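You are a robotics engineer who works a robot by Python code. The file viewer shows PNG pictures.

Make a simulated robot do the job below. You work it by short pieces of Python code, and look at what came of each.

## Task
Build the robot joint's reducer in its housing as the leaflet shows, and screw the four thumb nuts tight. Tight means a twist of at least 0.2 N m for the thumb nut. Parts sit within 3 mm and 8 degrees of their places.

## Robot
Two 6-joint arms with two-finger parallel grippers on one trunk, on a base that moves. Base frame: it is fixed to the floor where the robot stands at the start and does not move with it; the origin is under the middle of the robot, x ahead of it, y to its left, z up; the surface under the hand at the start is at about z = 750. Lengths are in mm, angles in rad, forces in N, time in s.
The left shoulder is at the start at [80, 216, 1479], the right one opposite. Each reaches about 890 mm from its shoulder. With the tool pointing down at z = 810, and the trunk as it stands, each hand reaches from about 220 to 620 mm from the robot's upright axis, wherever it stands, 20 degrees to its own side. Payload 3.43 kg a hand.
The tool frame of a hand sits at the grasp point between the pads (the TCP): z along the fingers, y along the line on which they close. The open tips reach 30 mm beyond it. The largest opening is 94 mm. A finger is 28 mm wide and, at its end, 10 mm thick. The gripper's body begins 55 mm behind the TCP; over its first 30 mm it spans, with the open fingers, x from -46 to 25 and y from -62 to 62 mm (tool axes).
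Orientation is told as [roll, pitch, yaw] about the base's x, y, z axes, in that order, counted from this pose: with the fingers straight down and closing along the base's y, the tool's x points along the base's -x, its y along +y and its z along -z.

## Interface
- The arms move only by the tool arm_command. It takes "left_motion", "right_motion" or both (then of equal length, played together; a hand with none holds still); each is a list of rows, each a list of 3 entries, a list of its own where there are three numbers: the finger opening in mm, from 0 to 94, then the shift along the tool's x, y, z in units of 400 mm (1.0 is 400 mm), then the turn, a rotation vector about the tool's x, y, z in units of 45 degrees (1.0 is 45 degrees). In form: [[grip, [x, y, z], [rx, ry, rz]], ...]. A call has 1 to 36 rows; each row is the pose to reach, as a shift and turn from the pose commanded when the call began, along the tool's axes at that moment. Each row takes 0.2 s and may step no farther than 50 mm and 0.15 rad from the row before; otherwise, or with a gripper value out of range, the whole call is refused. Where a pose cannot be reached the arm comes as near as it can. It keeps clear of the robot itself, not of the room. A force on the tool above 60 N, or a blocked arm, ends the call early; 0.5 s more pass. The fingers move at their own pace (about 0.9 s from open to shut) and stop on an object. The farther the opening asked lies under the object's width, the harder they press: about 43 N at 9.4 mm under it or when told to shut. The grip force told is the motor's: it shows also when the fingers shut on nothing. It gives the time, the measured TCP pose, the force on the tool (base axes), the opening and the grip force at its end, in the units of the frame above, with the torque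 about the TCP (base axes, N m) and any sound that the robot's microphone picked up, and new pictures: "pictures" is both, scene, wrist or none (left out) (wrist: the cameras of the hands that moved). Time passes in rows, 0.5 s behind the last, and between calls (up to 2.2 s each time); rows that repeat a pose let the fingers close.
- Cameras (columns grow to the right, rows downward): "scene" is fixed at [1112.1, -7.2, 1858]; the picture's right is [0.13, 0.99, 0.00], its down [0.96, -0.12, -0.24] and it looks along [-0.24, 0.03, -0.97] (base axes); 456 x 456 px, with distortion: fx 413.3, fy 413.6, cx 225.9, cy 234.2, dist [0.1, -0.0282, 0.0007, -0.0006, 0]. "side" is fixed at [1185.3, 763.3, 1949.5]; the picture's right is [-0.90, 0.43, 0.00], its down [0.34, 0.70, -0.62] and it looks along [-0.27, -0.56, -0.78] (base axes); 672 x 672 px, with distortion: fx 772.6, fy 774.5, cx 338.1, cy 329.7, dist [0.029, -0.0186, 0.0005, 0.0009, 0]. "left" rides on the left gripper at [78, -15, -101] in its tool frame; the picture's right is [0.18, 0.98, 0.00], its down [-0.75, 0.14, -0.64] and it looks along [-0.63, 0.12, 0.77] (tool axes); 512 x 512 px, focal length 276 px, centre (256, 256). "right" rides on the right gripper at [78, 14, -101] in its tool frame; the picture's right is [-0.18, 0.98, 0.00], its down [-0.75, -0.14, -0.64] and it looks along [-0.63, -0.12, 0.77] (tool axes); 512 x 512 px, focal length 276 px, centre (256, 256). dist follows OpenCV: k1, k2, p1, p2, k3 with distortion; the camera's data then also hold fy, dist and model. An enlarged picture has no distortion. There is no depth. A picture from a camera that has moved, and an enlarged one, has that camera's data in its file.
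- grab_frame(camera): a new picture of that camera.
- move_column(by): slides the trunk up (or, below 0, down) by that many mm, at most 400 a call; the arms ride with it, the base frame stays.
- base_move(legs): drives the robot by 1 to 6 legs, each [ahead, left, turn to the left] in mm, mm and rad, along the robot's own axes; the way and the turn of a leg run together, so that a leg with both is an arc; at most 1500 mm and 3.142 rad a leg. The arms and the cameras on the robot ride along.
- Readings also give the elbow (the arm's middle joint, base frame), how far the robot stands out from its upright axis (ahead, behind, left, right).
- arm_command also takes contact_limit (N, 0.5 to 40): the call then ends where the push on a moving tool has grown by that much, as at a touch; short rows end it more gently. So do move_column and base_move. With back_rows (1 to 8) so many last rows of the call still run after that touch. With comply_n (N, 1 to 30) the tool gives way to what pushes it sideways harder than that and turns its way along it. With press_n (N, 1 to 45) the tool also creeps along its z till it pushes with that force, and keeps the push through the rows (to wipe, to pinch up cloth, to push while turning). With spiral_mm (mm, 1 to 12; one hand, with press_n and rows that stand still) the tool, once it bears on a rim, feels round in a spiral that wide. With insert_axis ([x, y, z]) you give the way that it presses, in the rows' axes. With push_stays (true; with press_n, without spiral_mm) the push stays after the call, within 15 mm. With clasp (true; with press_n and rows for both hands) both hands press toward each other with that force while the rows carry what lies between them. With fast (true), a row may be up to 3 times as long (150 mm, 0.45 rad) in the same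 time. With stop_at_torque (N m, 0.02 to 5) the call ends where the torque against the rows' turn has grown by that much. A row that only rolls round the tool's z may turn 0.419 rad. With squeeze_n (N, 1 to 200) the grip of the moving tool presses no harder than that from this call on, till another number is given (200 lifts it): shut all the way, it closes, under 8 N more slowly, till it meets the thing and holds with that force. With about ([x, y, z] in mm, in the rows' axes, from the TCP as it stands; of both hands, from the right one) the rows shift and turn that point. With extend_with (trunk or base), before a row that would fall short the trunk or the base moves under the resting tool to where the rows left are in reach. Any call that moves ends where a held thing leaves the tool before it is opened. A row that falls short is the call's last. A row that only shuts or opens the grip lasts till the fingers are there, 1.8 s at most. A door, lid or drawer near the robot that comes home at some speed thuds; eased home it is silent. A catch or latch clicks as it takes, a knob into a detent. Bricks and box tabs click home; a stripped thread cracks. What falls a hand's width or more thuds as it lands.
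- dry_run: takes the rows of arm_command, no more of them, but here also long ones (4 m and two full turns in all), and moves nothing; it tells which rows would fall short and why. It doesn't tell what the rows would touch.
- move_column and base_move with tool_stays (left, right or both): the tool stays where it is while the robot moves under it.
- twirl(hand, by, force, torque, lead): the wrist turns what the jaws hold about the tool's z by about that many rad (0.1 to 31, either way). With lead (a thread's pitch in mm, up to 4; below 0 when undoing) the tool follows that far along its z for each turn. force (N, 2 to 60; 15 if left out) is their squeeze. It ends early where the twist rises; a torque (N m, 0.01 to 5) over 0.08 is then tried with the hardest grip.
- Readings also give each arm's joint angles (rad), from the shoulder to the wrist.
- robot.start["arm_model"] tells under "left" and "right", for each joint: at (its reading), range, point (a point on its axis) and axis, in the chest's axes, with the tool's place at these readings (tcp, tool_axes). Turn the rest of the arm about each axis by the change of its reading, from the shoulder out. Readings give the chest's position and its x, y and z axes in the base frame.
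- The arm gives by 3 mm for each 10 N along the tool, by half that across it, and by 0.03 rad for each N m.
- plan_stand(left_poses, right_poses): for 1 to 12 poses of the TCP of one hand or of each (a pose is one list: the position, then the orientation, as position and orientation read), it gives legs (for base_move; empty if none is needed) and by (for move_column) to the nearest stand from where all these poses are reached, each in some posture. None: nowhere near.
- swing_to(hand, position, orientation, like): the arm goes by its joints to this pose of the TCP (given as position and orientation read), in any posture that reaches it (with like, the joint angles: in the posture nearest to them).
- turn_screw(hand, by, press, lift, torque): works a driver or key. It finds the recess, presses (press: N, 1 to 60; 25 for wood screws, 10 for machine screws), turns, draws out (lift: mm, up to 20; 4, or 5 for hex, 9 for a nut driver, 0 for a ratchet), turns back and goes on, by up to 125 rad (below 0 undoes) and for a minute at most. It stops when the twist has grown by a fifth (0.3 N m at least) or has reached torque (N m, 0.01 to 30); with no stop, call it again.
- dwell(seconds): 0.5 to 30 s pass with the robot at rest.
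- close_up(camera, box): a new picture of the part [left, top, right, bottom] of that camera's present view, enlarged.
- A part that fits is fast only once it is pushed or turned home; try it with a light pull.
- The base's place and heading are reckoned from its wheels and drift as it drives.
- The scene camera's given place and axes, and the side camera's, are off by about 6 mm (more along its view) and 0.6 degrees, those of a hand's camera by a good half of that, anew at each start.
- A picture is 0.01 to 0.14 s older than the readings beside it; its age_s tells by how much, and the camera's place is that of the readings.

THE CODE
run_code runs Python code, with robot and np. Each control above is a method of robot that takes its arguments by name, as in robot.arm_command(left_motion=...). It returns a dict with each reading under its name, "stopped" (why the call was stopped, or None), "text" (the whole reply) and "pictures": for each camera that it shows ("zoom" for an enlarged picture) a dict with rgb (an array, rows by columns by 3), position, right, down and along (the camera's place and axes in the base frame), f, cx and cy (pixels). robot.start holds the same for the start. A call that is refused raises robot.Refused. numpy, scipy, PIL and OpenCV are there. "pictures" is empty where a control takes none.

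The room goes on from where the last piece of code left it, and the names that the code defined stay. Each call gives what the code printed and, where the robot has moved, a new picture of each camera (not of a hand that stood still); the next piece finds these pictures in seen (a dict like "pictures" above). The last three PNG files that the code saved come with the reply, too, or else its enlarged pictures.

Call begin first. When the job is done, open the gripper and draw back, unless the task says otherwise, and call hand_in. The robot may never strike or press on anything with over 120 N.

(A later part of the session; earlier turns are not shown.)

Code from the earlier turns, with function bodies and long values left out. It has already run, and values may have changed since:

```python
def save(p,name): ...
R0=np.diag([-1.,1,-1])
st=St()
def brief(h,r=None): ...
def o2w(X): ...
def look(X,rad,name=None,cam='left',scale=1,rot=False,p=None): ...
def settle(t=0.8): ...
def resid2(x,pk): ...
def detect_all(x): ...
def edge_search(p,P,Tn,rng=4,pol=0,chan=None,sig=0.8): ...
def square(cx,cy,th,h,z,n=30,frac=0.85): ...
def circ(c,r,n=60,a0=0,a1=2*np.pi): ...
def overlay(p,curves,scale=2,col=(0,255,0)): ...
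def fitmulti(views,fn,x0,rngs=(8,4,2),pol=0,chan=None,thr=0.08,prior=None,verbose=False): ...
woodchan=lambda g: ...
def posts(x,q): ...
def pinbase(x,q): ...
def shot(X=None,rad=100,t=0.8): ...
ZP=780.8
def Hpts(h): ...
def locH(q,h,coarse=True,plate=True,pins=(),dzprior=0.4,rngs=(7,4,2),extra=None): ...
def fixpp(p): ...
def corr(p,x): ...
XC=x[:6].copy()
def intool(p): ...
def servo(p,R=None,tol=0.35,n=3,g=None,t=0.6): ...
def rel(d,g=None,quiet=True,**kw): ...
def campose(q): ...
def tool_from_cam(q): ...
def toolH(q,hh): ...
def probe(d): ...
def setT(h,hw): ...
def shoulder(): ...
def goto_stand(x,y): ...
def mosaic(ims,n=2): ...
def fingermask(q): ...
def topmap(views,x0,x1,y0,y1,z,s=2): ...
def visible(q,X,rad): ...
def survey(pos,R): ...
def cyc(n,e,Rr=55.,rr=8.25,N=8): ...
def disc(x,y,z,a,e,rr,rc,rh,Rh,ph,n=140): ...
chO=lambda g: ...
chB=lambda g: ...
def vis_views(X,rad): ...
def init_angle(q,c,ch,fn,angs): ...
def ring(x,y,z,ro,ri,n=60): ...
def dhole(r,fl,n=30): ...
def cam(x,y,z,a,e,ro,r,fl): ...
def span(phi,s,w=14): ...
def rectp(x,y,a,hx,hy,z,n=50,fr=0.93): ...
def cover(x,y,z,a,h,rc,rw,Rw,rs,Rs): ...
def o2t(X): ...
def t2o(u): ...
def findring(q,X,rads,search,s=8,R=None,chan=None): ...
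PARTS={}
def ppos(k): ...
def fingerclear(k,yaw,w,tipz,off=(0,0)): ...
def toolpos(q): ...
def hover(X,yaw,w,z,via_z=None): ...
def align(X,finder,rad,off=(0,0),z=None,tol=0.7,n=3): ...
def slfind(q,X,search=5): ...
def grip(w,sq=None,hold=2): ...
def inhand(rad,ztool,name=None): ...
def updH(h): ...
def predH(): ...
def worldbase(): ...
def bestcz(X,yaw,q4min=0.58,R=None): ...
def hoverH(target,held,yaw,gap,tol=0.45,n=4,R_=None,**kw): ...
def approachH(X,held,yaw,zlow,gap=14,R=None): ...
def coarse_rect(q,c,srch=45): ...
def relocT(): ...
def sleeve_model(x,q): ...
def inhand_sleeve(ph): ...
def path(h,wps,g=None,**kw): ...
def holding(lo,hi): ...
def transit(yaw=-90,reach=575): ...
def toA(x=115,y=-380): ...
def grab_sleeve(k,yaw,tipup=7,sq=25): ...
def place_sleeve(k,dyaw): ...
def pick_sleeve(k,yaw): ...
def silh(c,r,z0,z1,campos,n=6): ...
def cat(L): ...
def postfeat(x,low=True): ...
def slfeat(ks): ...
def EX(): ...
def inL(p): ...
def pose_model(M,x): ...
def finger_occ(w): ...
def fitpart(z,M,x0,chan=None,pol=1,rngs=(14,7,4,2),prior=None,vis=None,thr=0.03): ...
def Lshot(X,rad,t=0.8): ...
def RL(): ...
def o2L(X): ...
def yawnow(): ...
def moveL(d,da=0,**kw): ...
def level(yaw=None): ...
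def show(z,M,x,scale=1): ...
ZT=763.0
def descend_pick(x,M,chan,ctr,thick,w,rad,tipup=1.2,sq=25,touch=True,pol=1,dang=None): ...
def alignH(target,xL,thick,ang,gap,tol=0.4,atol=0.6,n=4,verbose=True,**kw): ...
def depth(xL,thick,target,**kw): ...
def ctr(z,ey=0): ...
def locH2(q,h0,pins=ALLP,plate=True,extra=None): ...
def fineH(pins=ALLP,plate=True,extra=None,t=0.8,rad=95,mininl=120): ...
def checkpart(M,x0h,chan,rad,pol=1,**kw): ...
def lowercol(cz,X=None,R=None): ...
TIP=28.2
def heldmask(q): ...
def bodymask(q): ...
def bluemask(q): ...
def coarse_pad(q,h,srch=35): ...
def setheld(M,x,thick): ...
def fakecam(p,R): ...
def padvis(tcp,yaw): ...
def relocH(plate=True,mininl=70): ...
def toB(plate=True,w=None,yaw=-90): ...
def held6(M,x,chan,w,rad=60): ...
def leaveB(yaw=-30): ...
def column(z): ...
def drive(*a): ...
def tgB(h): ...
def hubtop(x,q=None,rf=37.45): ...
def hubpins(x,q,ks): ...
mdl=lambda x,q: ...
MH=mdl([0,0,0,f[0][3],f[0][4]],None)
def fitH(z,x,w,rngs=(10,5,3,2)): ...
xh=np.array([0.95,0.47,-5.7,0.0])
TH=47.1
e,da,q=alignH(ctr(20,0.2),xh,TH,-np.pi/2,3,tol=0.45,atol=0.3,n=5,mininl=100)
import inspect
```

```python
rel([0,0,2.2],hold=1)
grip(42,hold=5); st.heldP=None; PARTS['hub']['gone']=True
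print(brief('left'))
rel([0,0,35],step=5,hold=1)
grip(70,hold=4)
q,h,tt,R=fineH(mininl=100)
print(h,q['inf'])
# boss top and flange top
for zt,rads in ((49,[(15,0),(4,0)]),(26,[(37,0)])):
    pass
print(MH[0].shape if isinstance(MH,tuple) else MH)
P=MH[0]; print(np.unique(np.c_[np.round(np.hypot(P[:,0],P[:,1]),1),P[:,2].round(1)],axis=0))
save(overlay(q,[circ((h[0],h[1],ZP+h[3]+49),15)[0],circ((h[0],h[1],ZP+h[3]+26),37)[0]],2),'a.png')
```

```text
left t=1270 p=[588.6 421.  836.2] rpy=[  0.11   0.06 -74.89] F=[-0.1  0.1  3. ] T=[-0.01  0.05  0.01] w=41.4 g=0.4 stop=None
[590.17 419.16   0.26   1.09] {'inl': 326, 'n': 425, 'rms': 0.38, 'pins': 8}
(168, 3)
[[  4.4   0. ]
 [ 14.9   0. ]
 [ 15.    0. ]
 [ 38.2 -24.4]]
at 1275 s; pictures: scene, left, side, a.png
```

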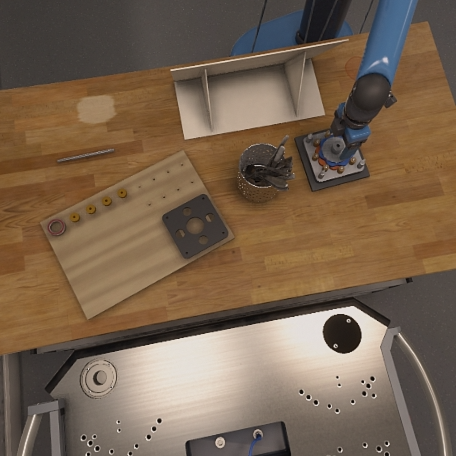

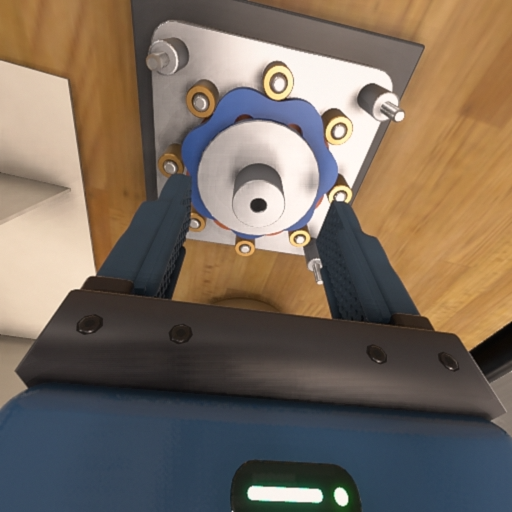

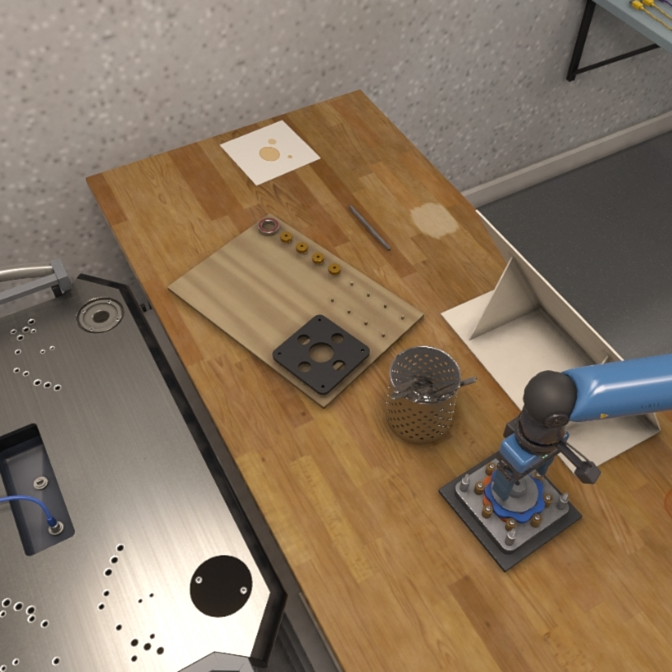

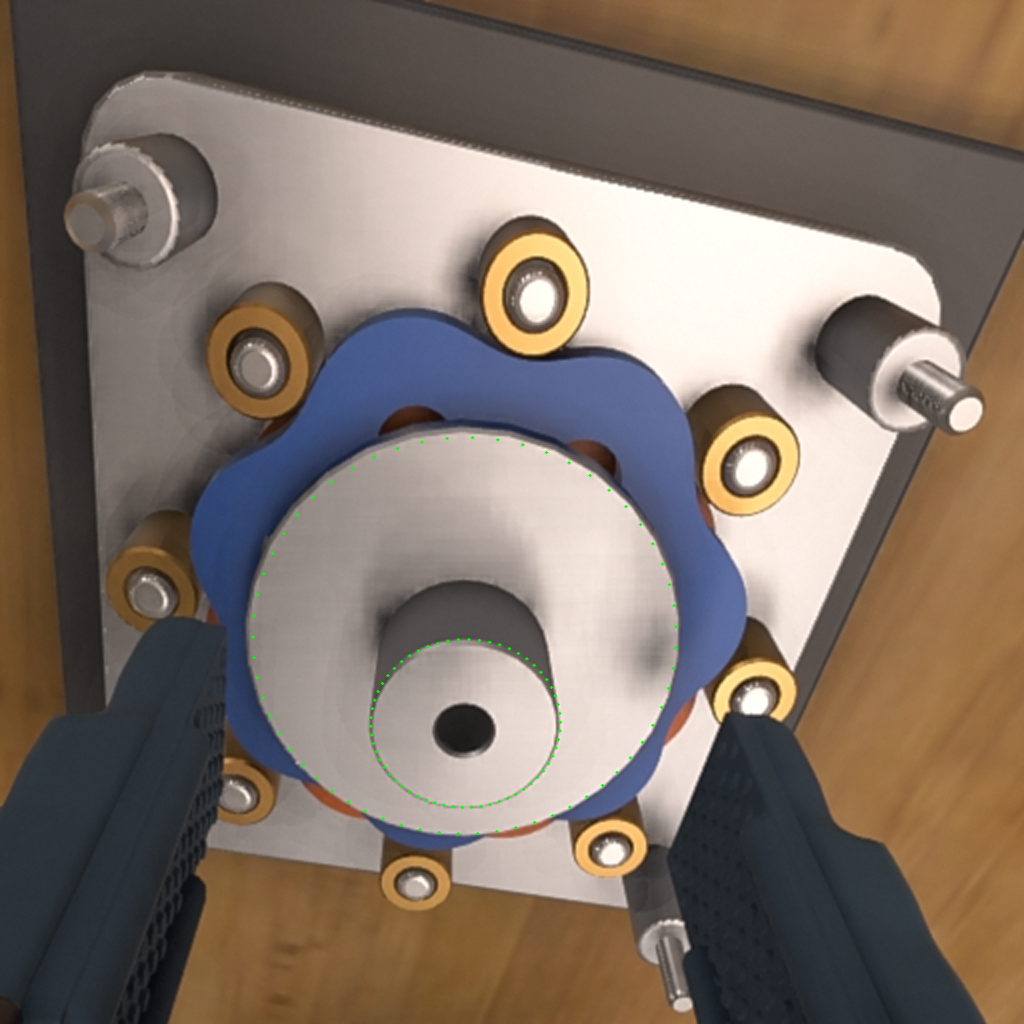

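```python
z=corr(look((h[0],h[1],ZP+30),55),XC)
x,inf=fitpart(z,MH,np.r_[h[0],h[1],ZP+h[3]+49,0],None,0,rngs=(6,4,2));print(x[:2]-h[:2],x[2]-ZP-h[3],inf)
x6,inf=fitpart(z,MH,np.r_[x,0,0],None,0,rngs=(4,2,2),prior=[20,20,5,.3,.2,.2]);print(x6[:2]-h[:2],x6[2]-ZP-h[3],np.degrees(x6[4:]),inf)
save(show(z,MH,x6),'a.png')
leaveB(-30)
zz=look((667.5,360,800),70,cam='side',name='b.png')
```

```text
[-0.13 -0.35] 48.52850568947626 {'inl': 111, 'n': 151, 'rms': 0.34}
[-0.41  0.15] 49.48720455367929 [-0.16 -0.19] {'inl': 122, 'n': 149, 'rms': 0.33}
at 1277 s; pictures: scene, left, side, a.png, b.png
```

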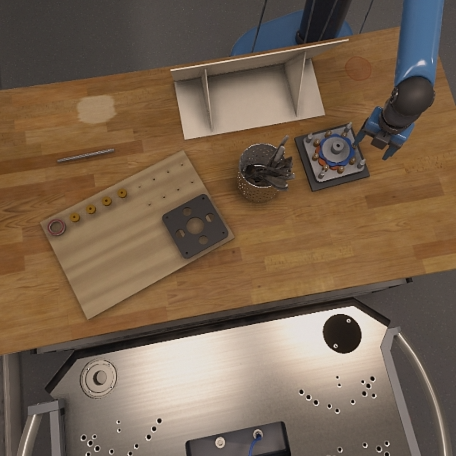

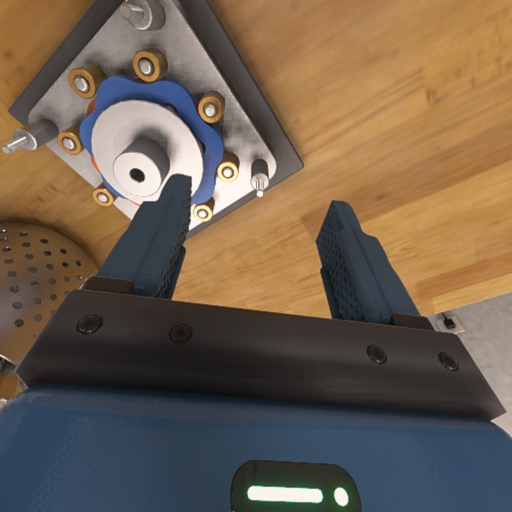

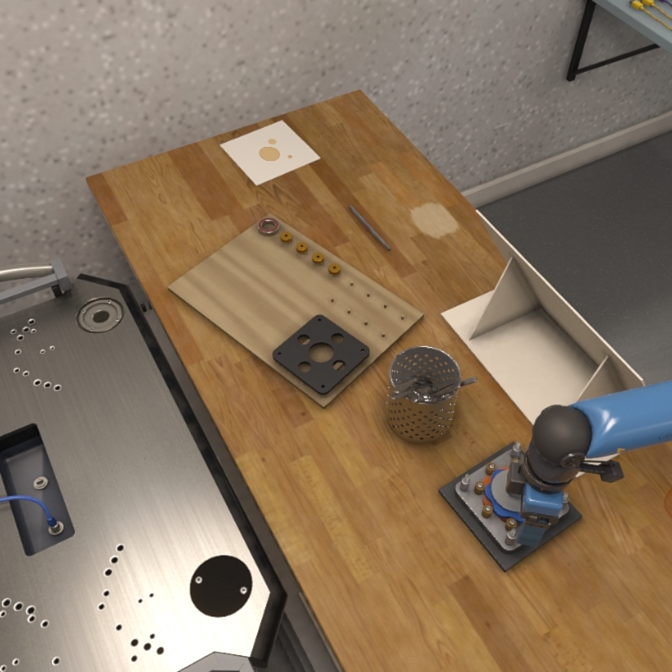

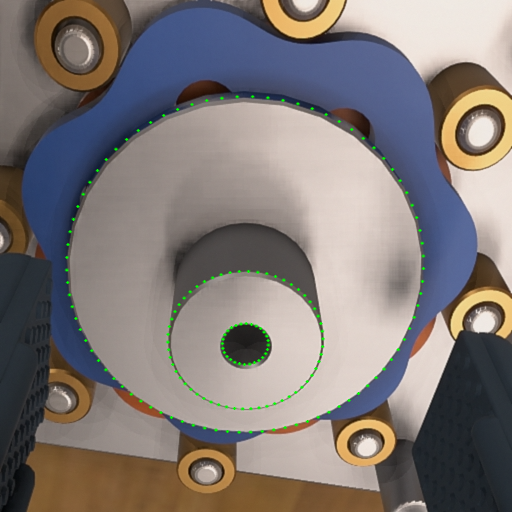

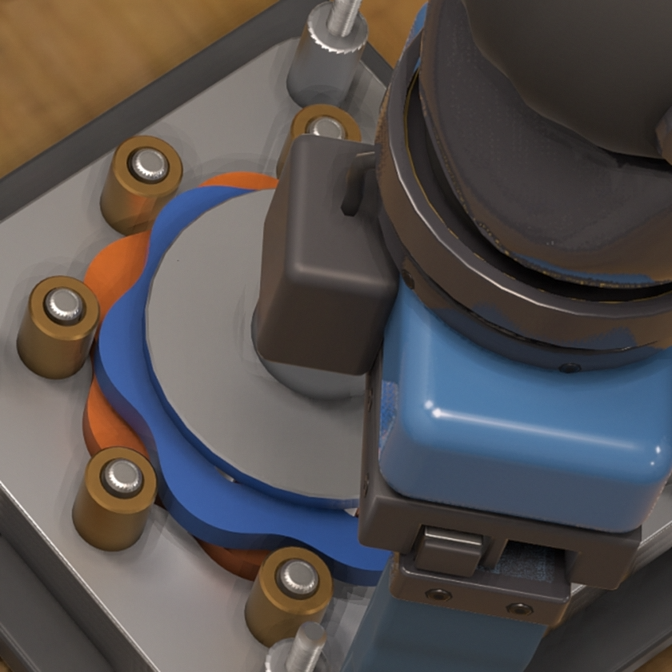

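```python
q=toA(115,-390)
X=ppos('brg');print(X,o2w(X))
for yaw in (-30,-45,-60,-75,-90,-105):
    try: cz=bestcz([X[0],X[1],790],yaw)
    except Exception as ex: cz=None
    print(yaw,cz,fingerclear('brg',yaw,60,764))
print(np.degrees(st.TR[2]))
```

```text
base [ 129.2 -370.9] -37.93 None t 1287.9
tray (array([ 797.27, -101.69,    0.52]), 69, 80, 0.14491183619472905) moved [-5.4 15.2]
world base [ 112.21 -384.55  -45.2 ]
[ 791.2 -318.3  775. ] [ 775.56 -416.1   775.  ]
-30 1473 (np.float64(11.2), 'n0')
-45 1473 (np.float64(19.8), 'n0')
-60 1473 (np.float64(28.5), 'n0')
-75 1473 (np.float64(24.3), 'n0')
-90 1473 (np.float64(15.5), 'n0')
-105 1473 (np.float64(7.2), 'n0')
29.774555162058167
at 1288 s; pictures: scene, right, left, side
```

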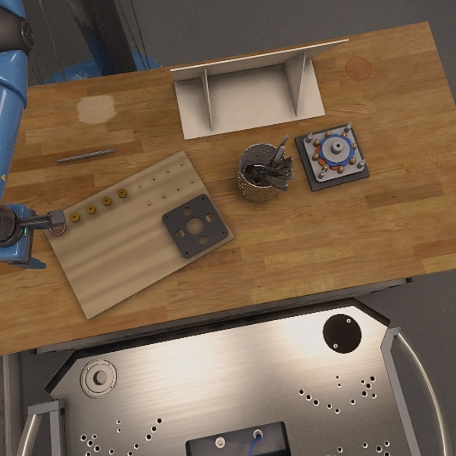

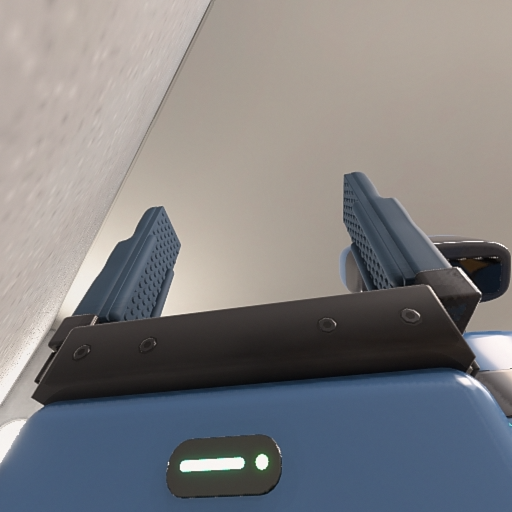

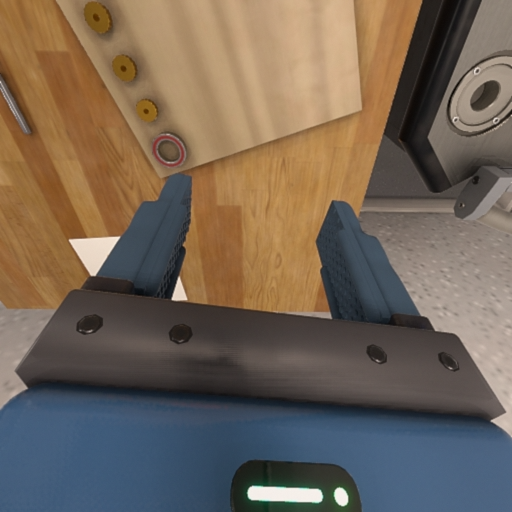

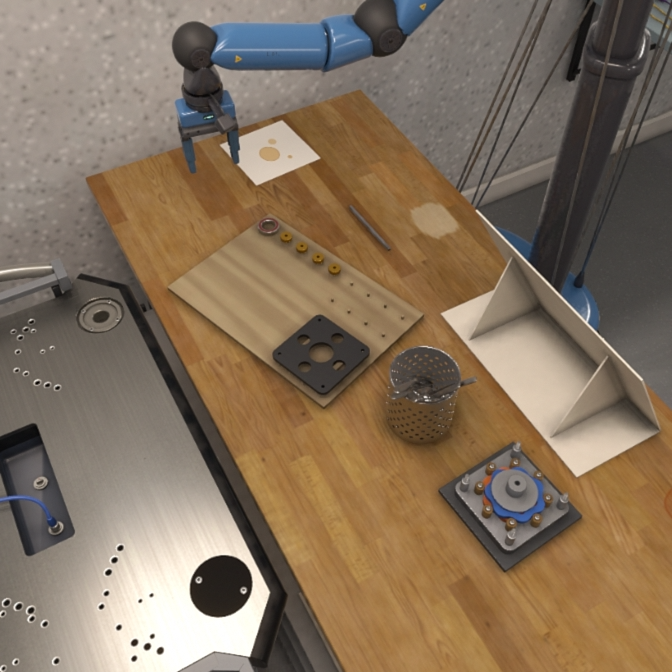

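```python
column(1473)
hover(X,-62,64,ZT+TIP+12+25)
xl=o2L(ppos('brg'));print(xl)
z=Lshot(xl,45)
c,s=findring(z,xl,[(23.4,0),(15.2,0)],12);print(c,s)
MB=ring(0,0,0,23.4,15.2)
save(show(z,MB,np.r_[c,0],2),'a.png')
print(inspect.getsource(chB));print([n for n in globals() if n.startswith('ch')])
```

```text
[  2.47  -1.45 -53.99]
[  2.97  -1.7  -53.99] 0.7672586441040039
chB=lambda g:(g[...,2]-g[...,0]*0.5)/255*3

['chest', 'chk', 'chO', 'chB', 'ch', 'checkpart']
at 1293 s; pictures: scene, right, left, side, a.png
```

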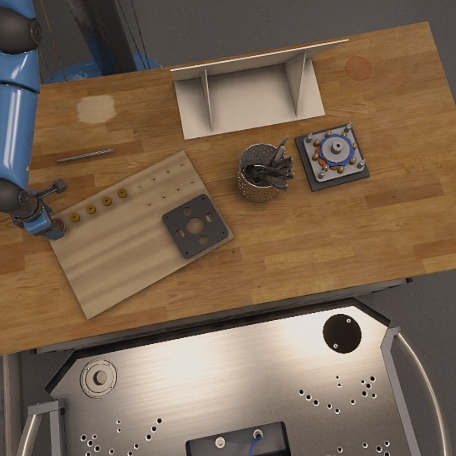

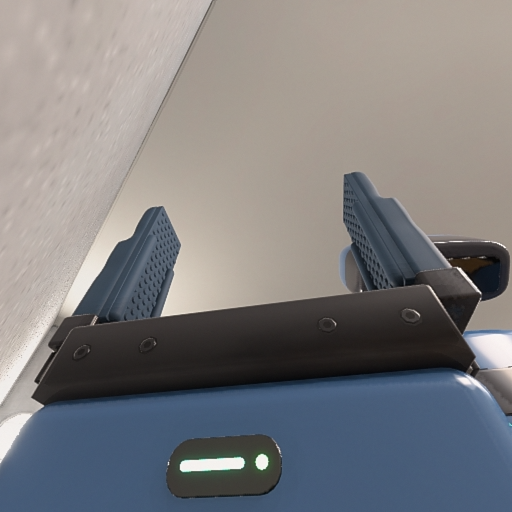

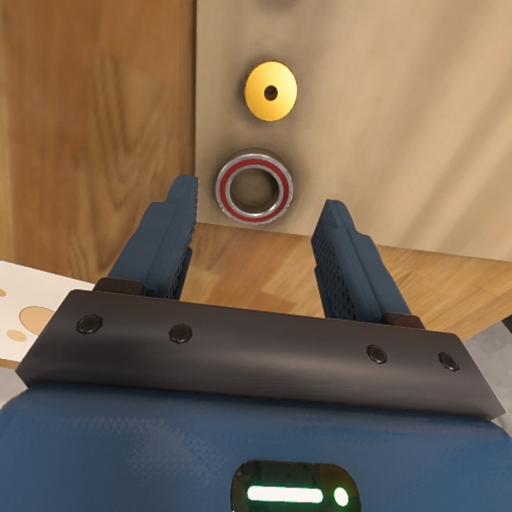

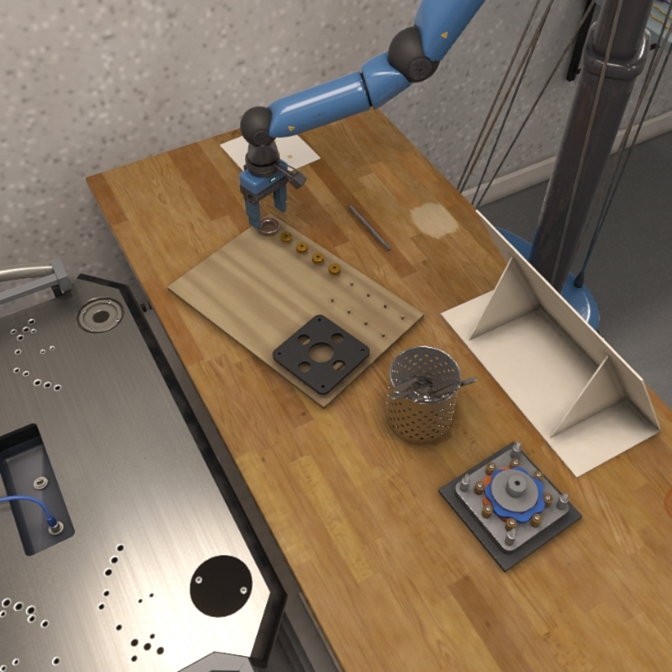

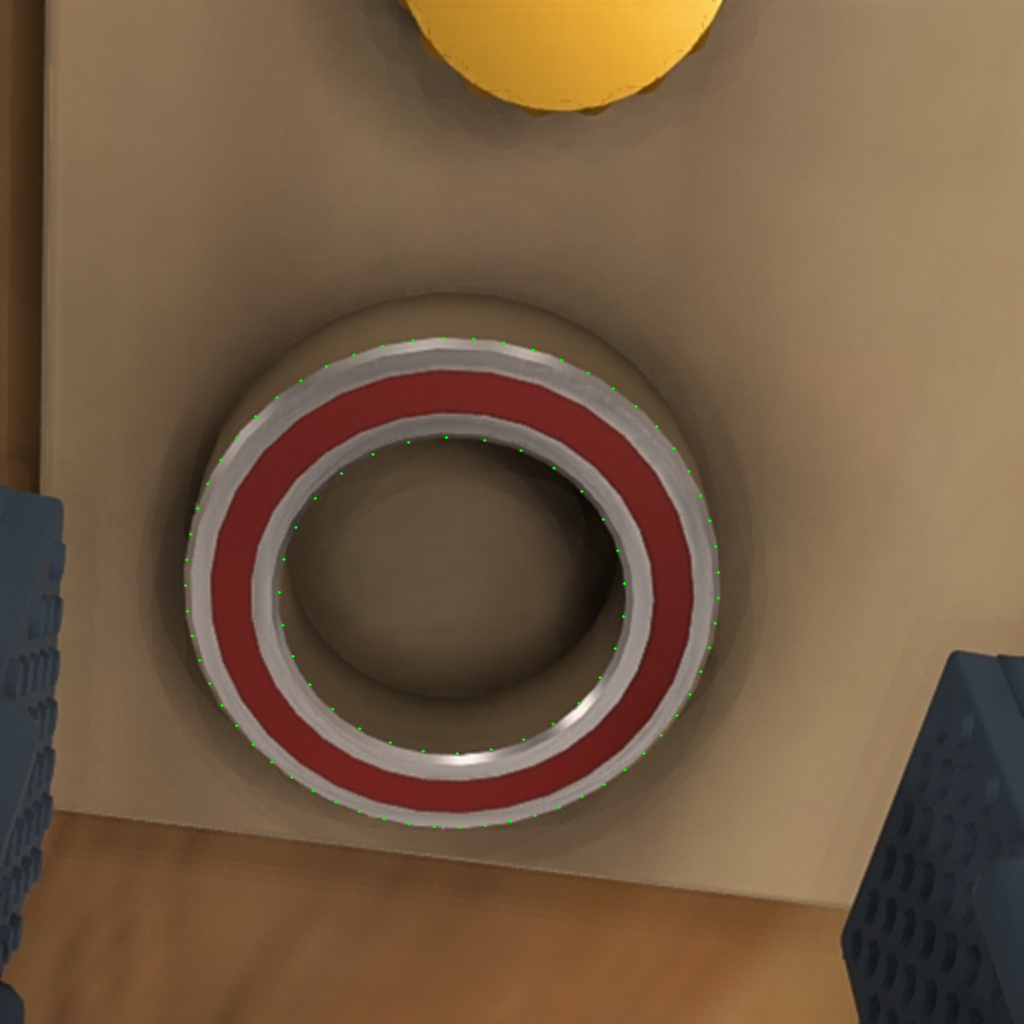

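```python
chR=lambda g:(g[...,0]-g[...,1])/(g[...,0]+g[...,1]+20)*3
f=fitmulti([z],lambda x,q:ring(x[0],x[1],c[2],x[2],x[3]),np.r_[c[:2],21,17.5],rngs=(8,4,2),pol=1,chan=chR,thr=0.03);print(f)
f2=fitmulti([z],lambda x,q:ring(x[0],x[1],c[2],x[2],x[3]),np.r_[c[:2],21,17.5],rngs=(8,4,2),pol=-1,chan=chR,thr=0.03);print(f2)
save(overlay(z,[circ((c[0],c[1],c[2]-12),23.4)[0],circ((c[0],c[1],c[2]-12),15.2)[0],ring(f[0][0],f[0][1],c[2],f[0][2],f[0][3])[0]],2),'a.png')
```

```text
(array([ 3.42, -1.63, 21.18, 17.77]), 90, 90, 0.17995333058315077)
numpy/_core/fromnumeric.py:3860: RuntimeWarning: Mean of empty slice.
  return _methods._mean(a, axis=axis, dtype=dtype,
numpy/_core/_methods.py:144: RuntimeWarning: invalid value encountered in scalar divide
  ret = ret.dtype.type(ret / rcount)
(array([ 2.97, -1.7 , 21.  , 17.5 ]), 0, 0, nan)
at 1293 s; pictures: a.png
```

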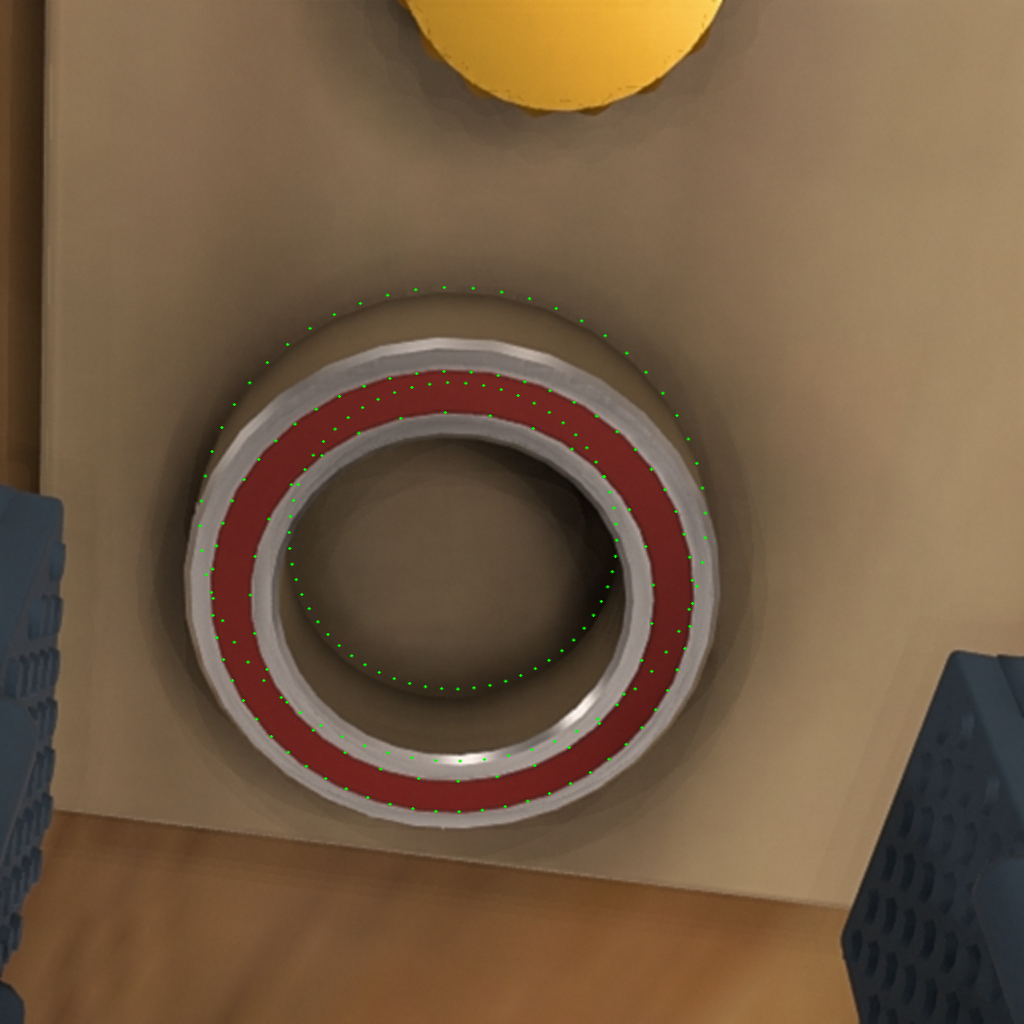

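```python
MBr=ring(0,0,0,21.18,17.77)
grip(58,hold=3)
xb,z=descend_pick(np.r_[f[0][:2],c[2],0],MBr,chR,(0,0),12,58,40,tipup=1.2,sq=42)
save(show(z,MBr,xb,2),'a.png')
```

```text
low [ -1.27   2.81 -20.38   0.03] {'inl': 89, 'n': 90, 'rms': 0.27}
 low [  1.03   0.34 -20.32   0.04] {'inl': 90, 'n': 90, 'rms': 0.26}
left t=1303 p=[ 791.5 -319.4  791.5] rpy=[  0.     0.   -61.94] F=[ 0.1 -1.1  1.6] T=[ 0.02 -0.01  0.  ] w=57.8 g=0.1 stop=stopped in row 10 (left hand): the force on the tool changed by as much as was asked; the commanded pose now lies on the row's line, as far along as the tool got err=0.0
 at touch [  2.37   0.23 -16.66   0.02] {'inl': 87, 'n': 90, 'rms': 0.25} expected top -16.2 [-0.3, -1.0, 1.2]
  left t=1306 p=[ 790.3 -318.7  792.9] rpy=[ -0.29   0.06 -61.99] F=[-0.2 -0.4  0.2] T=[-0.02  0.   -0.01] w=45.9 g=43.0 stop=None
 in hand [  2.28   0.54 -17.21   0.07] 4.04 {'inl': 85, 'n': 90, 'rms': 0.32} w 45.9
 with tilt [  2.3    0.54 -17.22] [3.79 0.24 0.18] {'inl': 90, 'n': 90, 'rms': 0.26}
at 1308 s; pictures: scene, left, side, a.png
```

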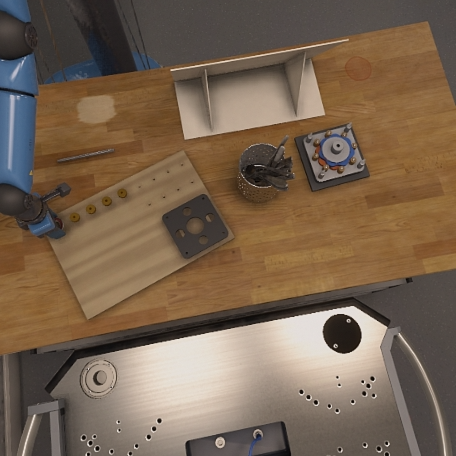

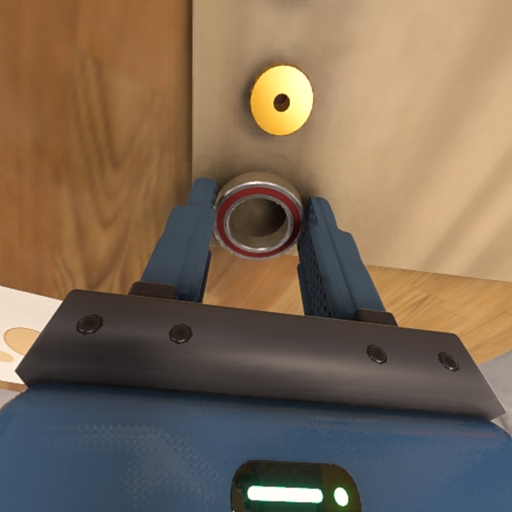

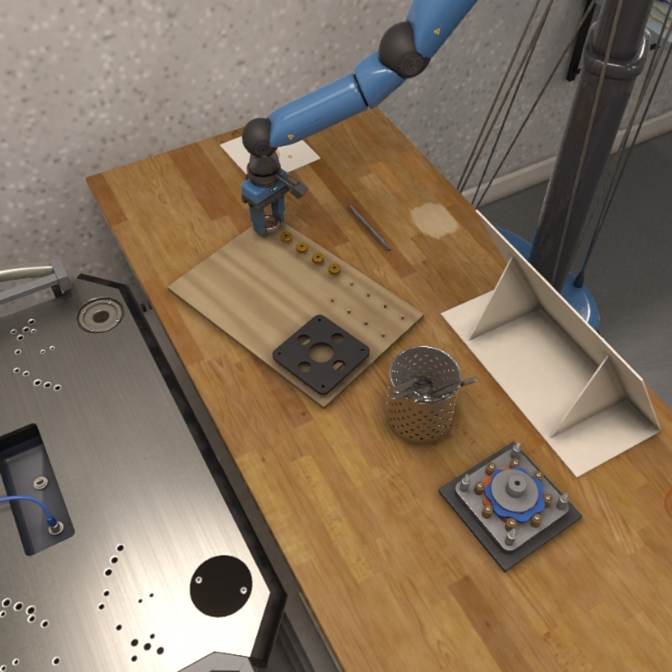

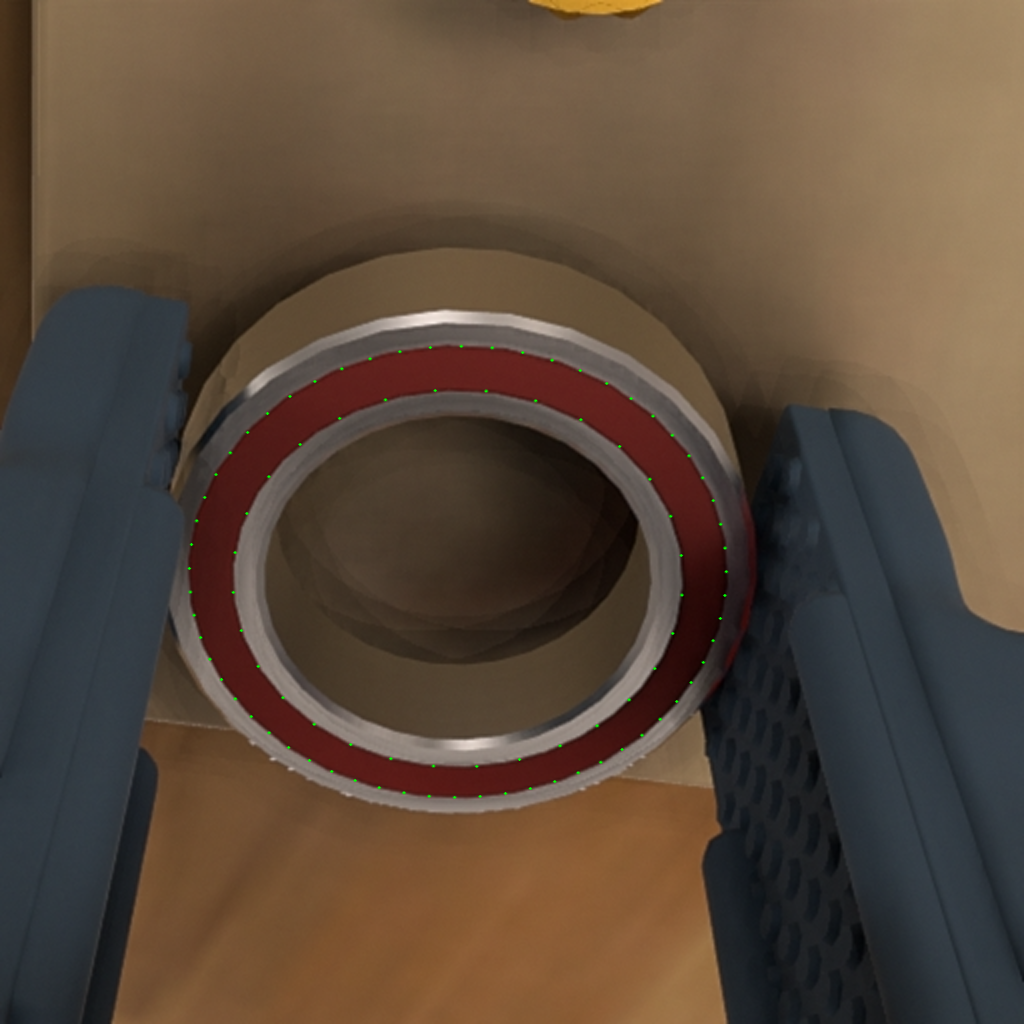

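```python
PARTS['brg']['gone']=True
xb[3]=0; setheld(MBr,xb,12); st.heldP=np.vstack([st.heldP,pose_model(ring(0,0,0,23.5,15),xb)[0],pose_model(ring(0,0,0,23.5,15),xb)[0]-[0,0,12]])
q,h=toB(w=(44,48),yaw=-75)
x6,z=held6(MBr,xb,chR,45.9,40)
```

```text
base [-58.5 330. ] -37.82 None t 1317.6
H [587.66 427.58   0.27  -0.21] 15.59 {'inl': 216, 'n': 234, 'rms': 0.24, 'pins': 0} moved [  1.9 -10.3]
base [-85.4 444.1] -37.76 None t 1320.2
H [588.38 426.51   0.27   1.77] 15.56 {'inl': 219, 'n': 239, 'rms': 0.23, 'pins': 0} moved [ 0.7 -1.1]
world base [  2.02 466.19 -45.35]
  held [  2.31   0.56 -17.73] [-0.28  0.24  0.35] {'inl': 79, 'n': 90, 'rms': 0.34}
at 1321 s; pictures: scene, right, left, side, 1673_zoom.png, 1677_zoom.png, 1679_zoom.png
```

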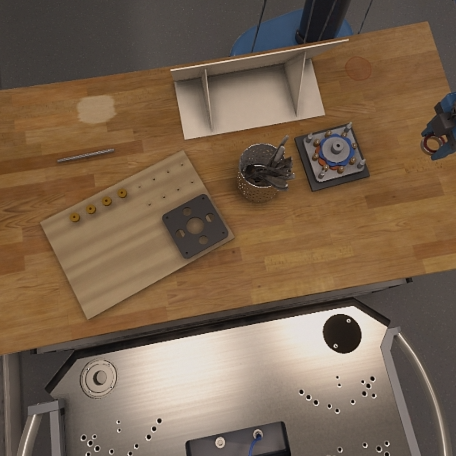

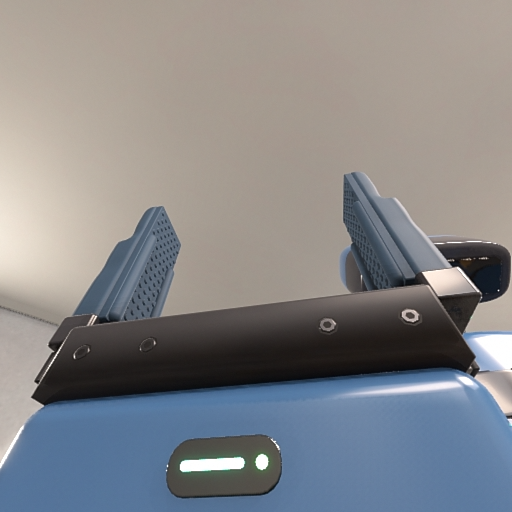

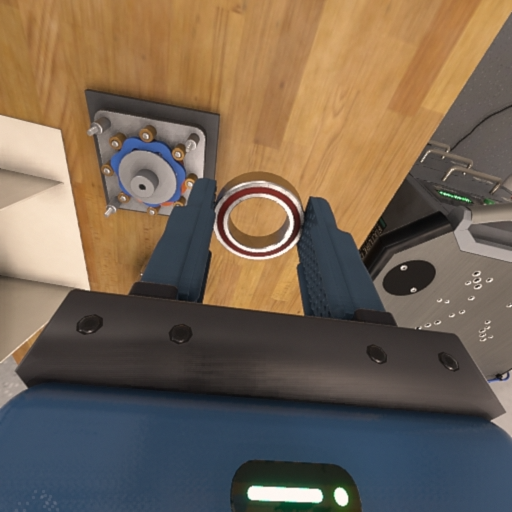

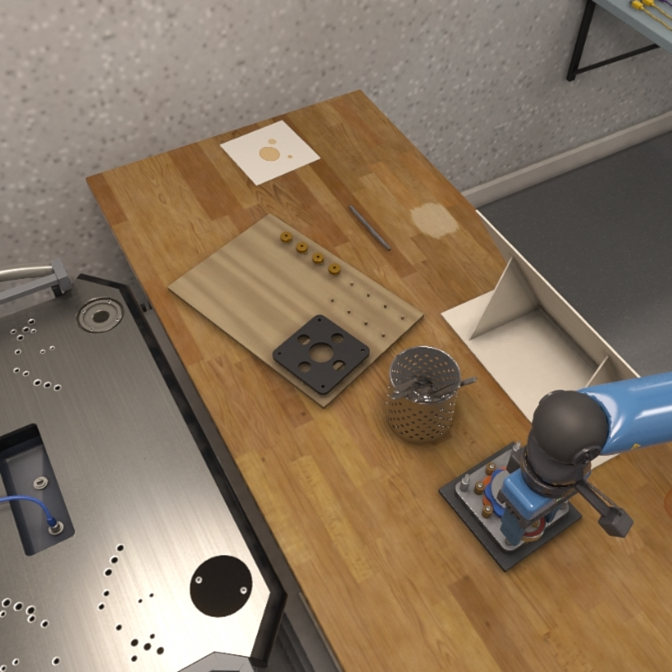

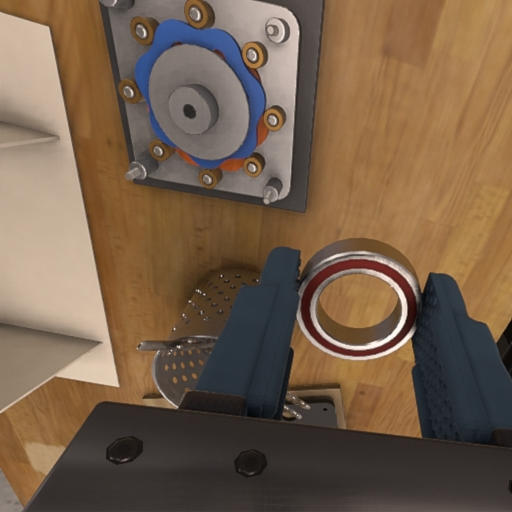

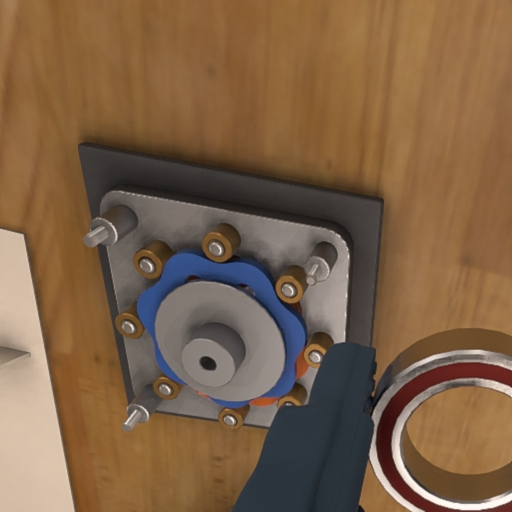

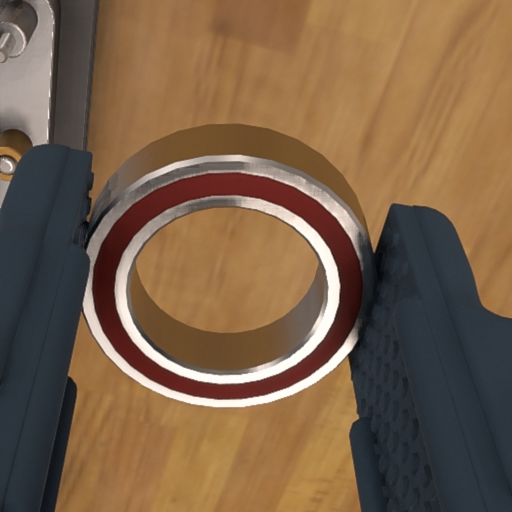

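```python
holding(44,48)
xb=np.array([2.3,0.55,-17.4,0]);held=R0@np.r_[xb[:2],xb[2]-12]
approachH(ctr(49)(st.H),held,-75,ZP+25+29,gap=15)
holding(44,48)
e,da,q=alignH(ctr(49),xb,12,None,12,tol=0.8,n=3,mininl=100)
x6,z=held6(MBr,xb,chR,45.9,40)
e,da,q=alignH(ctr(49),xb,12,None,3,tol=0.35,n=5,mininl=100)
z=Lshot(xb,45);save(z,'a.png')
```

```text
e [ 1.35 -1.37 -2.65] da 0.00 tilt [-0.27  0.08] {'inl': 272, 'n': 343, 'rms': 0.34, 'pins': 6}
  e [-0.1   0.98  0.72] da 0.00 tilt [-0.25  0.15] {'inl': 282, 'n': 341, 'rms': 0.35, 'pins': 6}
  e [-0.59 -0.52 -0.32] da 0.00 tilt [-0.26  0.13] {'inl': 268, 'n': 341, 'rms': 0.32, 'pins': 6}
  held [  2.19   0.53 -17.5 ] [-0.14  0.26  0.47] {'inl': 88, 'n': 90, 'rms': 0.33}
  e [-0.64 -0.5  -9.34] da 0.00 tilt [-0.26  0.13] {'inl': 272, 'n': 340, 'rms': 0.33, 'pins': 6}
  e [0.27 1.38 0.18] da 0.00 tilt [-0.29  0.06] {'inl': 262, 'n': 336, 'rms': 0.36, 'pins': 5}
  e [ 0.17 -0.64 -0.22] da 0.00 tilt [-0.26  0.03] {'inl': 271, 'n': 341, 'rms': 0.36, 'pins': 6}
  e [ 0.16 -0.63 -0.21] da 0.00 tilt [-0.25  0.03] {'inl': 270, 'n': 340, 'rms': 0.36, 'pins': 6}
  e [-1.04 -0.5  -0.57] da 0.00 tilt [-0.25  0.11] {'inl': 271, 'n': 343, 'rms': 0.35, 'pins': 6}
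at 1337 s; pictures: scene, right, left, side, a.png
```

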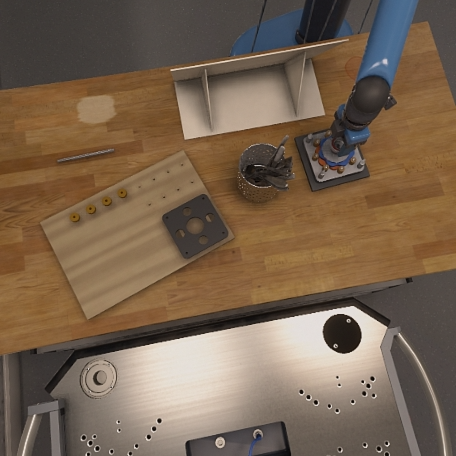

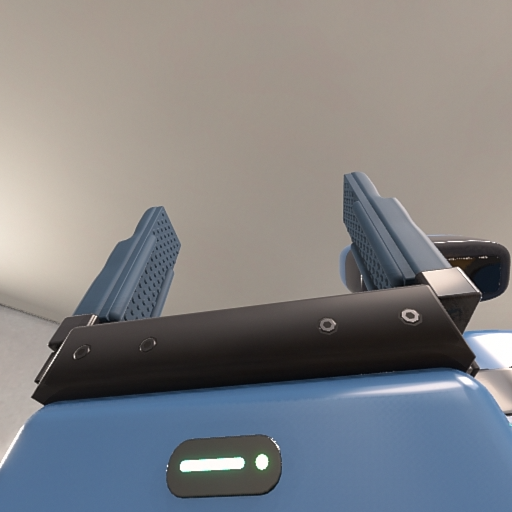

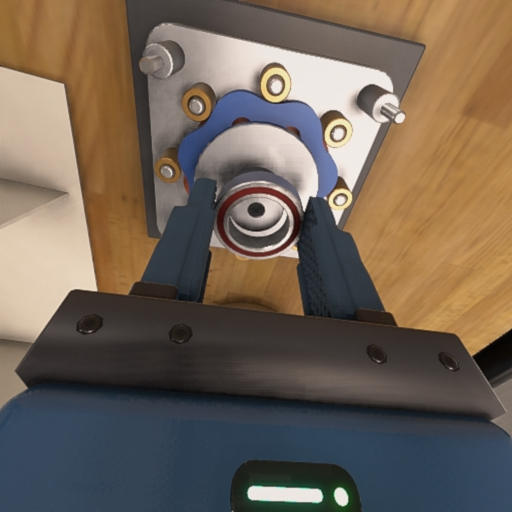

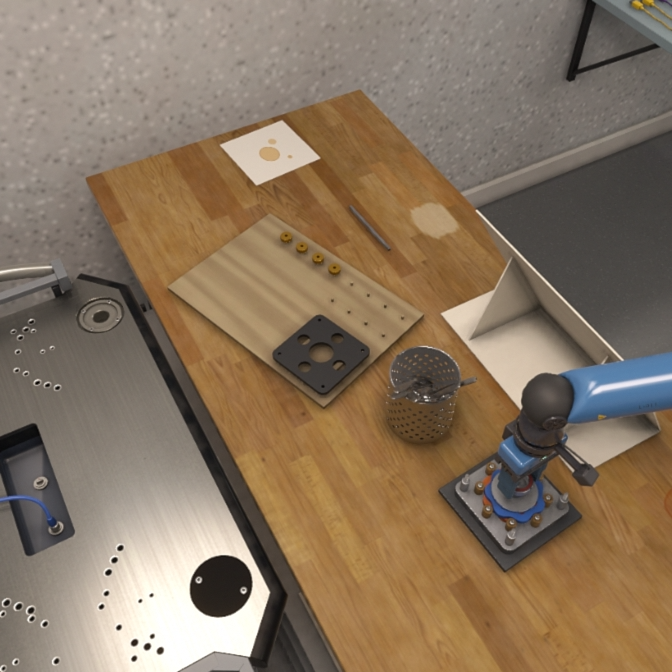

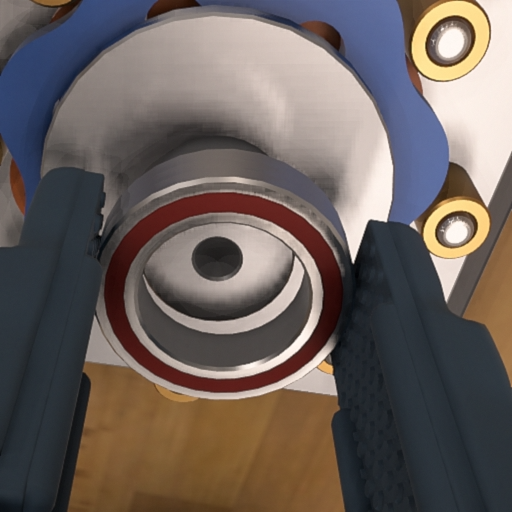

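```python
e,da,q=alignH(ctr(49),xb,12,None,2.5,tol=0.4,n=6,mininl=100)
r=rel([e[0]*.6,e[1]*.6,e[2]-10],step=0.7,contact_limit=6)
print(brief('left'))
d,q=depth(xb,12,ctr(0),mininl=100)
z=Lshot(xb,45,t=0);save(z,'a.png')
```

```text
e [-1.08 -0.48 -1.13] da 0.00 tilt [-0.24  0.11] {'inl': 259, 'n': 332, 'rms': 0.35, 'pins': 5}
  e [-0.29 -0.42  0.46] da 0.00 tilt [-0.24  0.08] {'inl': 275, 'n': 335, 'rms': 0.38, 'pins': 5}
  e [-0.51  0.65  0.12] da 0.00 tilt [-0.26  0.13] {'inl': 257, 'n': 331, 'rms': 0.35, 'pins': 5}
  e [ 1.38 -0.23  0.28] da 0.00 tilt [-0.27  0.11] {'inl': 248, 'n': 330, 'rms': 0.33, 'pins': 5}
  e [ 0.12 -0.24 -0.11] da 0.00 tilt [-0.34  0.07] {'inl': 262, 'n': 341, 'rms': 0.34, 'pins': 6}
left t=1347 p=[587.1 427.9 852.7] rpy=[ -0.17   0.11 -74.83] F=[ 1.5 -1.7 -0.3] T=[-0.06 -0.02 -0.01] w=45.8 g=42.2 stop=None
  underside above plate 41.8 xy off [-0.43  0.36] F [1.4, -0.9, 0.5]
at 1348 s; pictures: scene, left, side, a.png
```

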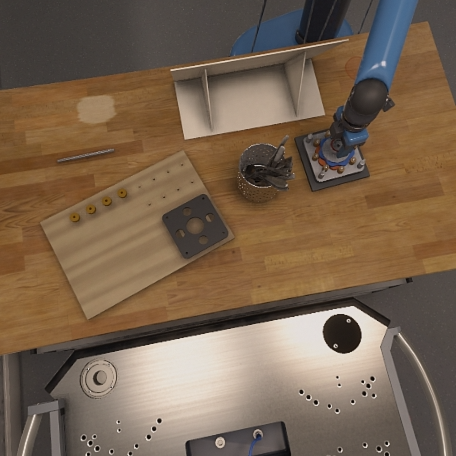

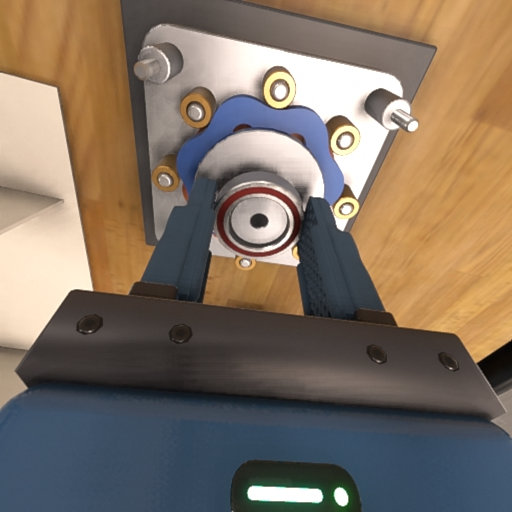

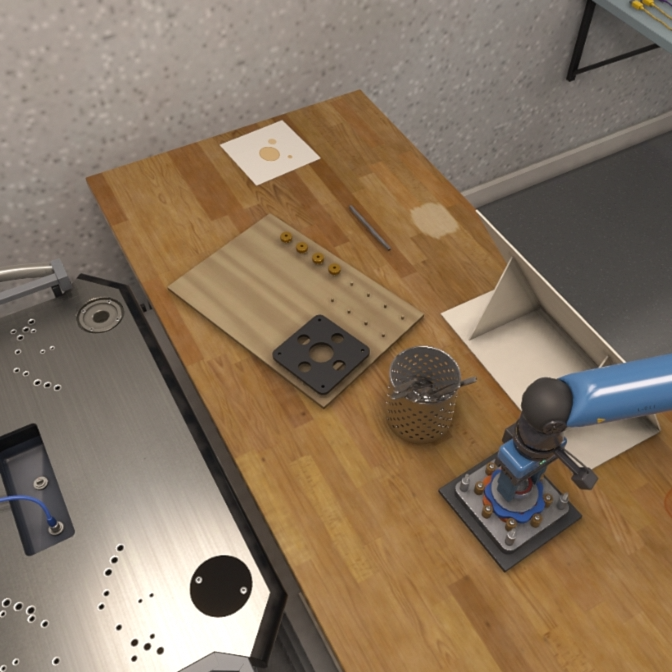

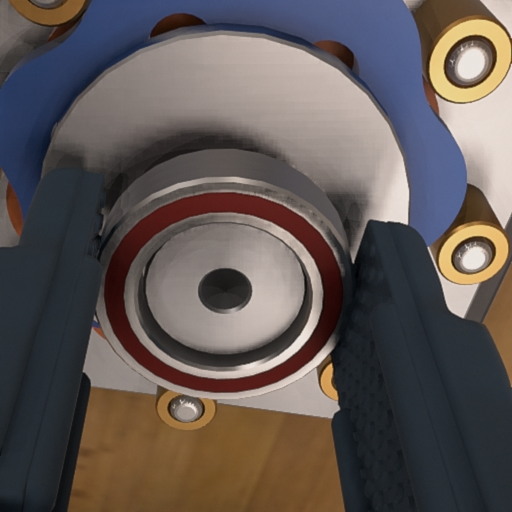

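```python
r=rel([0.3,-0.3,-21],step=0.9,contact_limit=8)
print(brief('left'))
d,q=depth(xb,12,ctr(0),mininl=100)
x6,z=held6(MBr,xb,chR,45.9,45);save(z,'a.png')
```

```text
left t=1353 p=[588.1 427.3 837.2] rpy=[ -0.17   0.11 -74.83] F=[ 1.6 -0.4  0.2] T=[ 0.    0.02 -0.02] w=45.8 g=42.4 stop=stopped in row 24 (left hand): the force on the tool changed by as much as was asked; the commanded pose now lies on the row's line, as far along as the tool got err=0.0
left t=1353 p=[588.1 427.3 837.2] rpy=[ -0.17   0.11 -74.83] F=[ 1.6 -0.4  0.2] T=[ 0.    0.02 -0.02] w=45.8 g=42.4 stop=stopped in row 24 (left hand): the force on the tool changed by as much as was asked; the commanded pose now lies on the row's line, as far along as the tool got
  underside above plate 25.6 xy off [ 0.75 -0.7 ] F [-0.2, -0.2, 0.7]
  held [  2.24   0.56 -17.64] [-0.24  0.34  0.34] {'inl': 57, 'n': 64, 'rms': 0.3}
at 1354 s; pictures: scene, left, side, a.png
```

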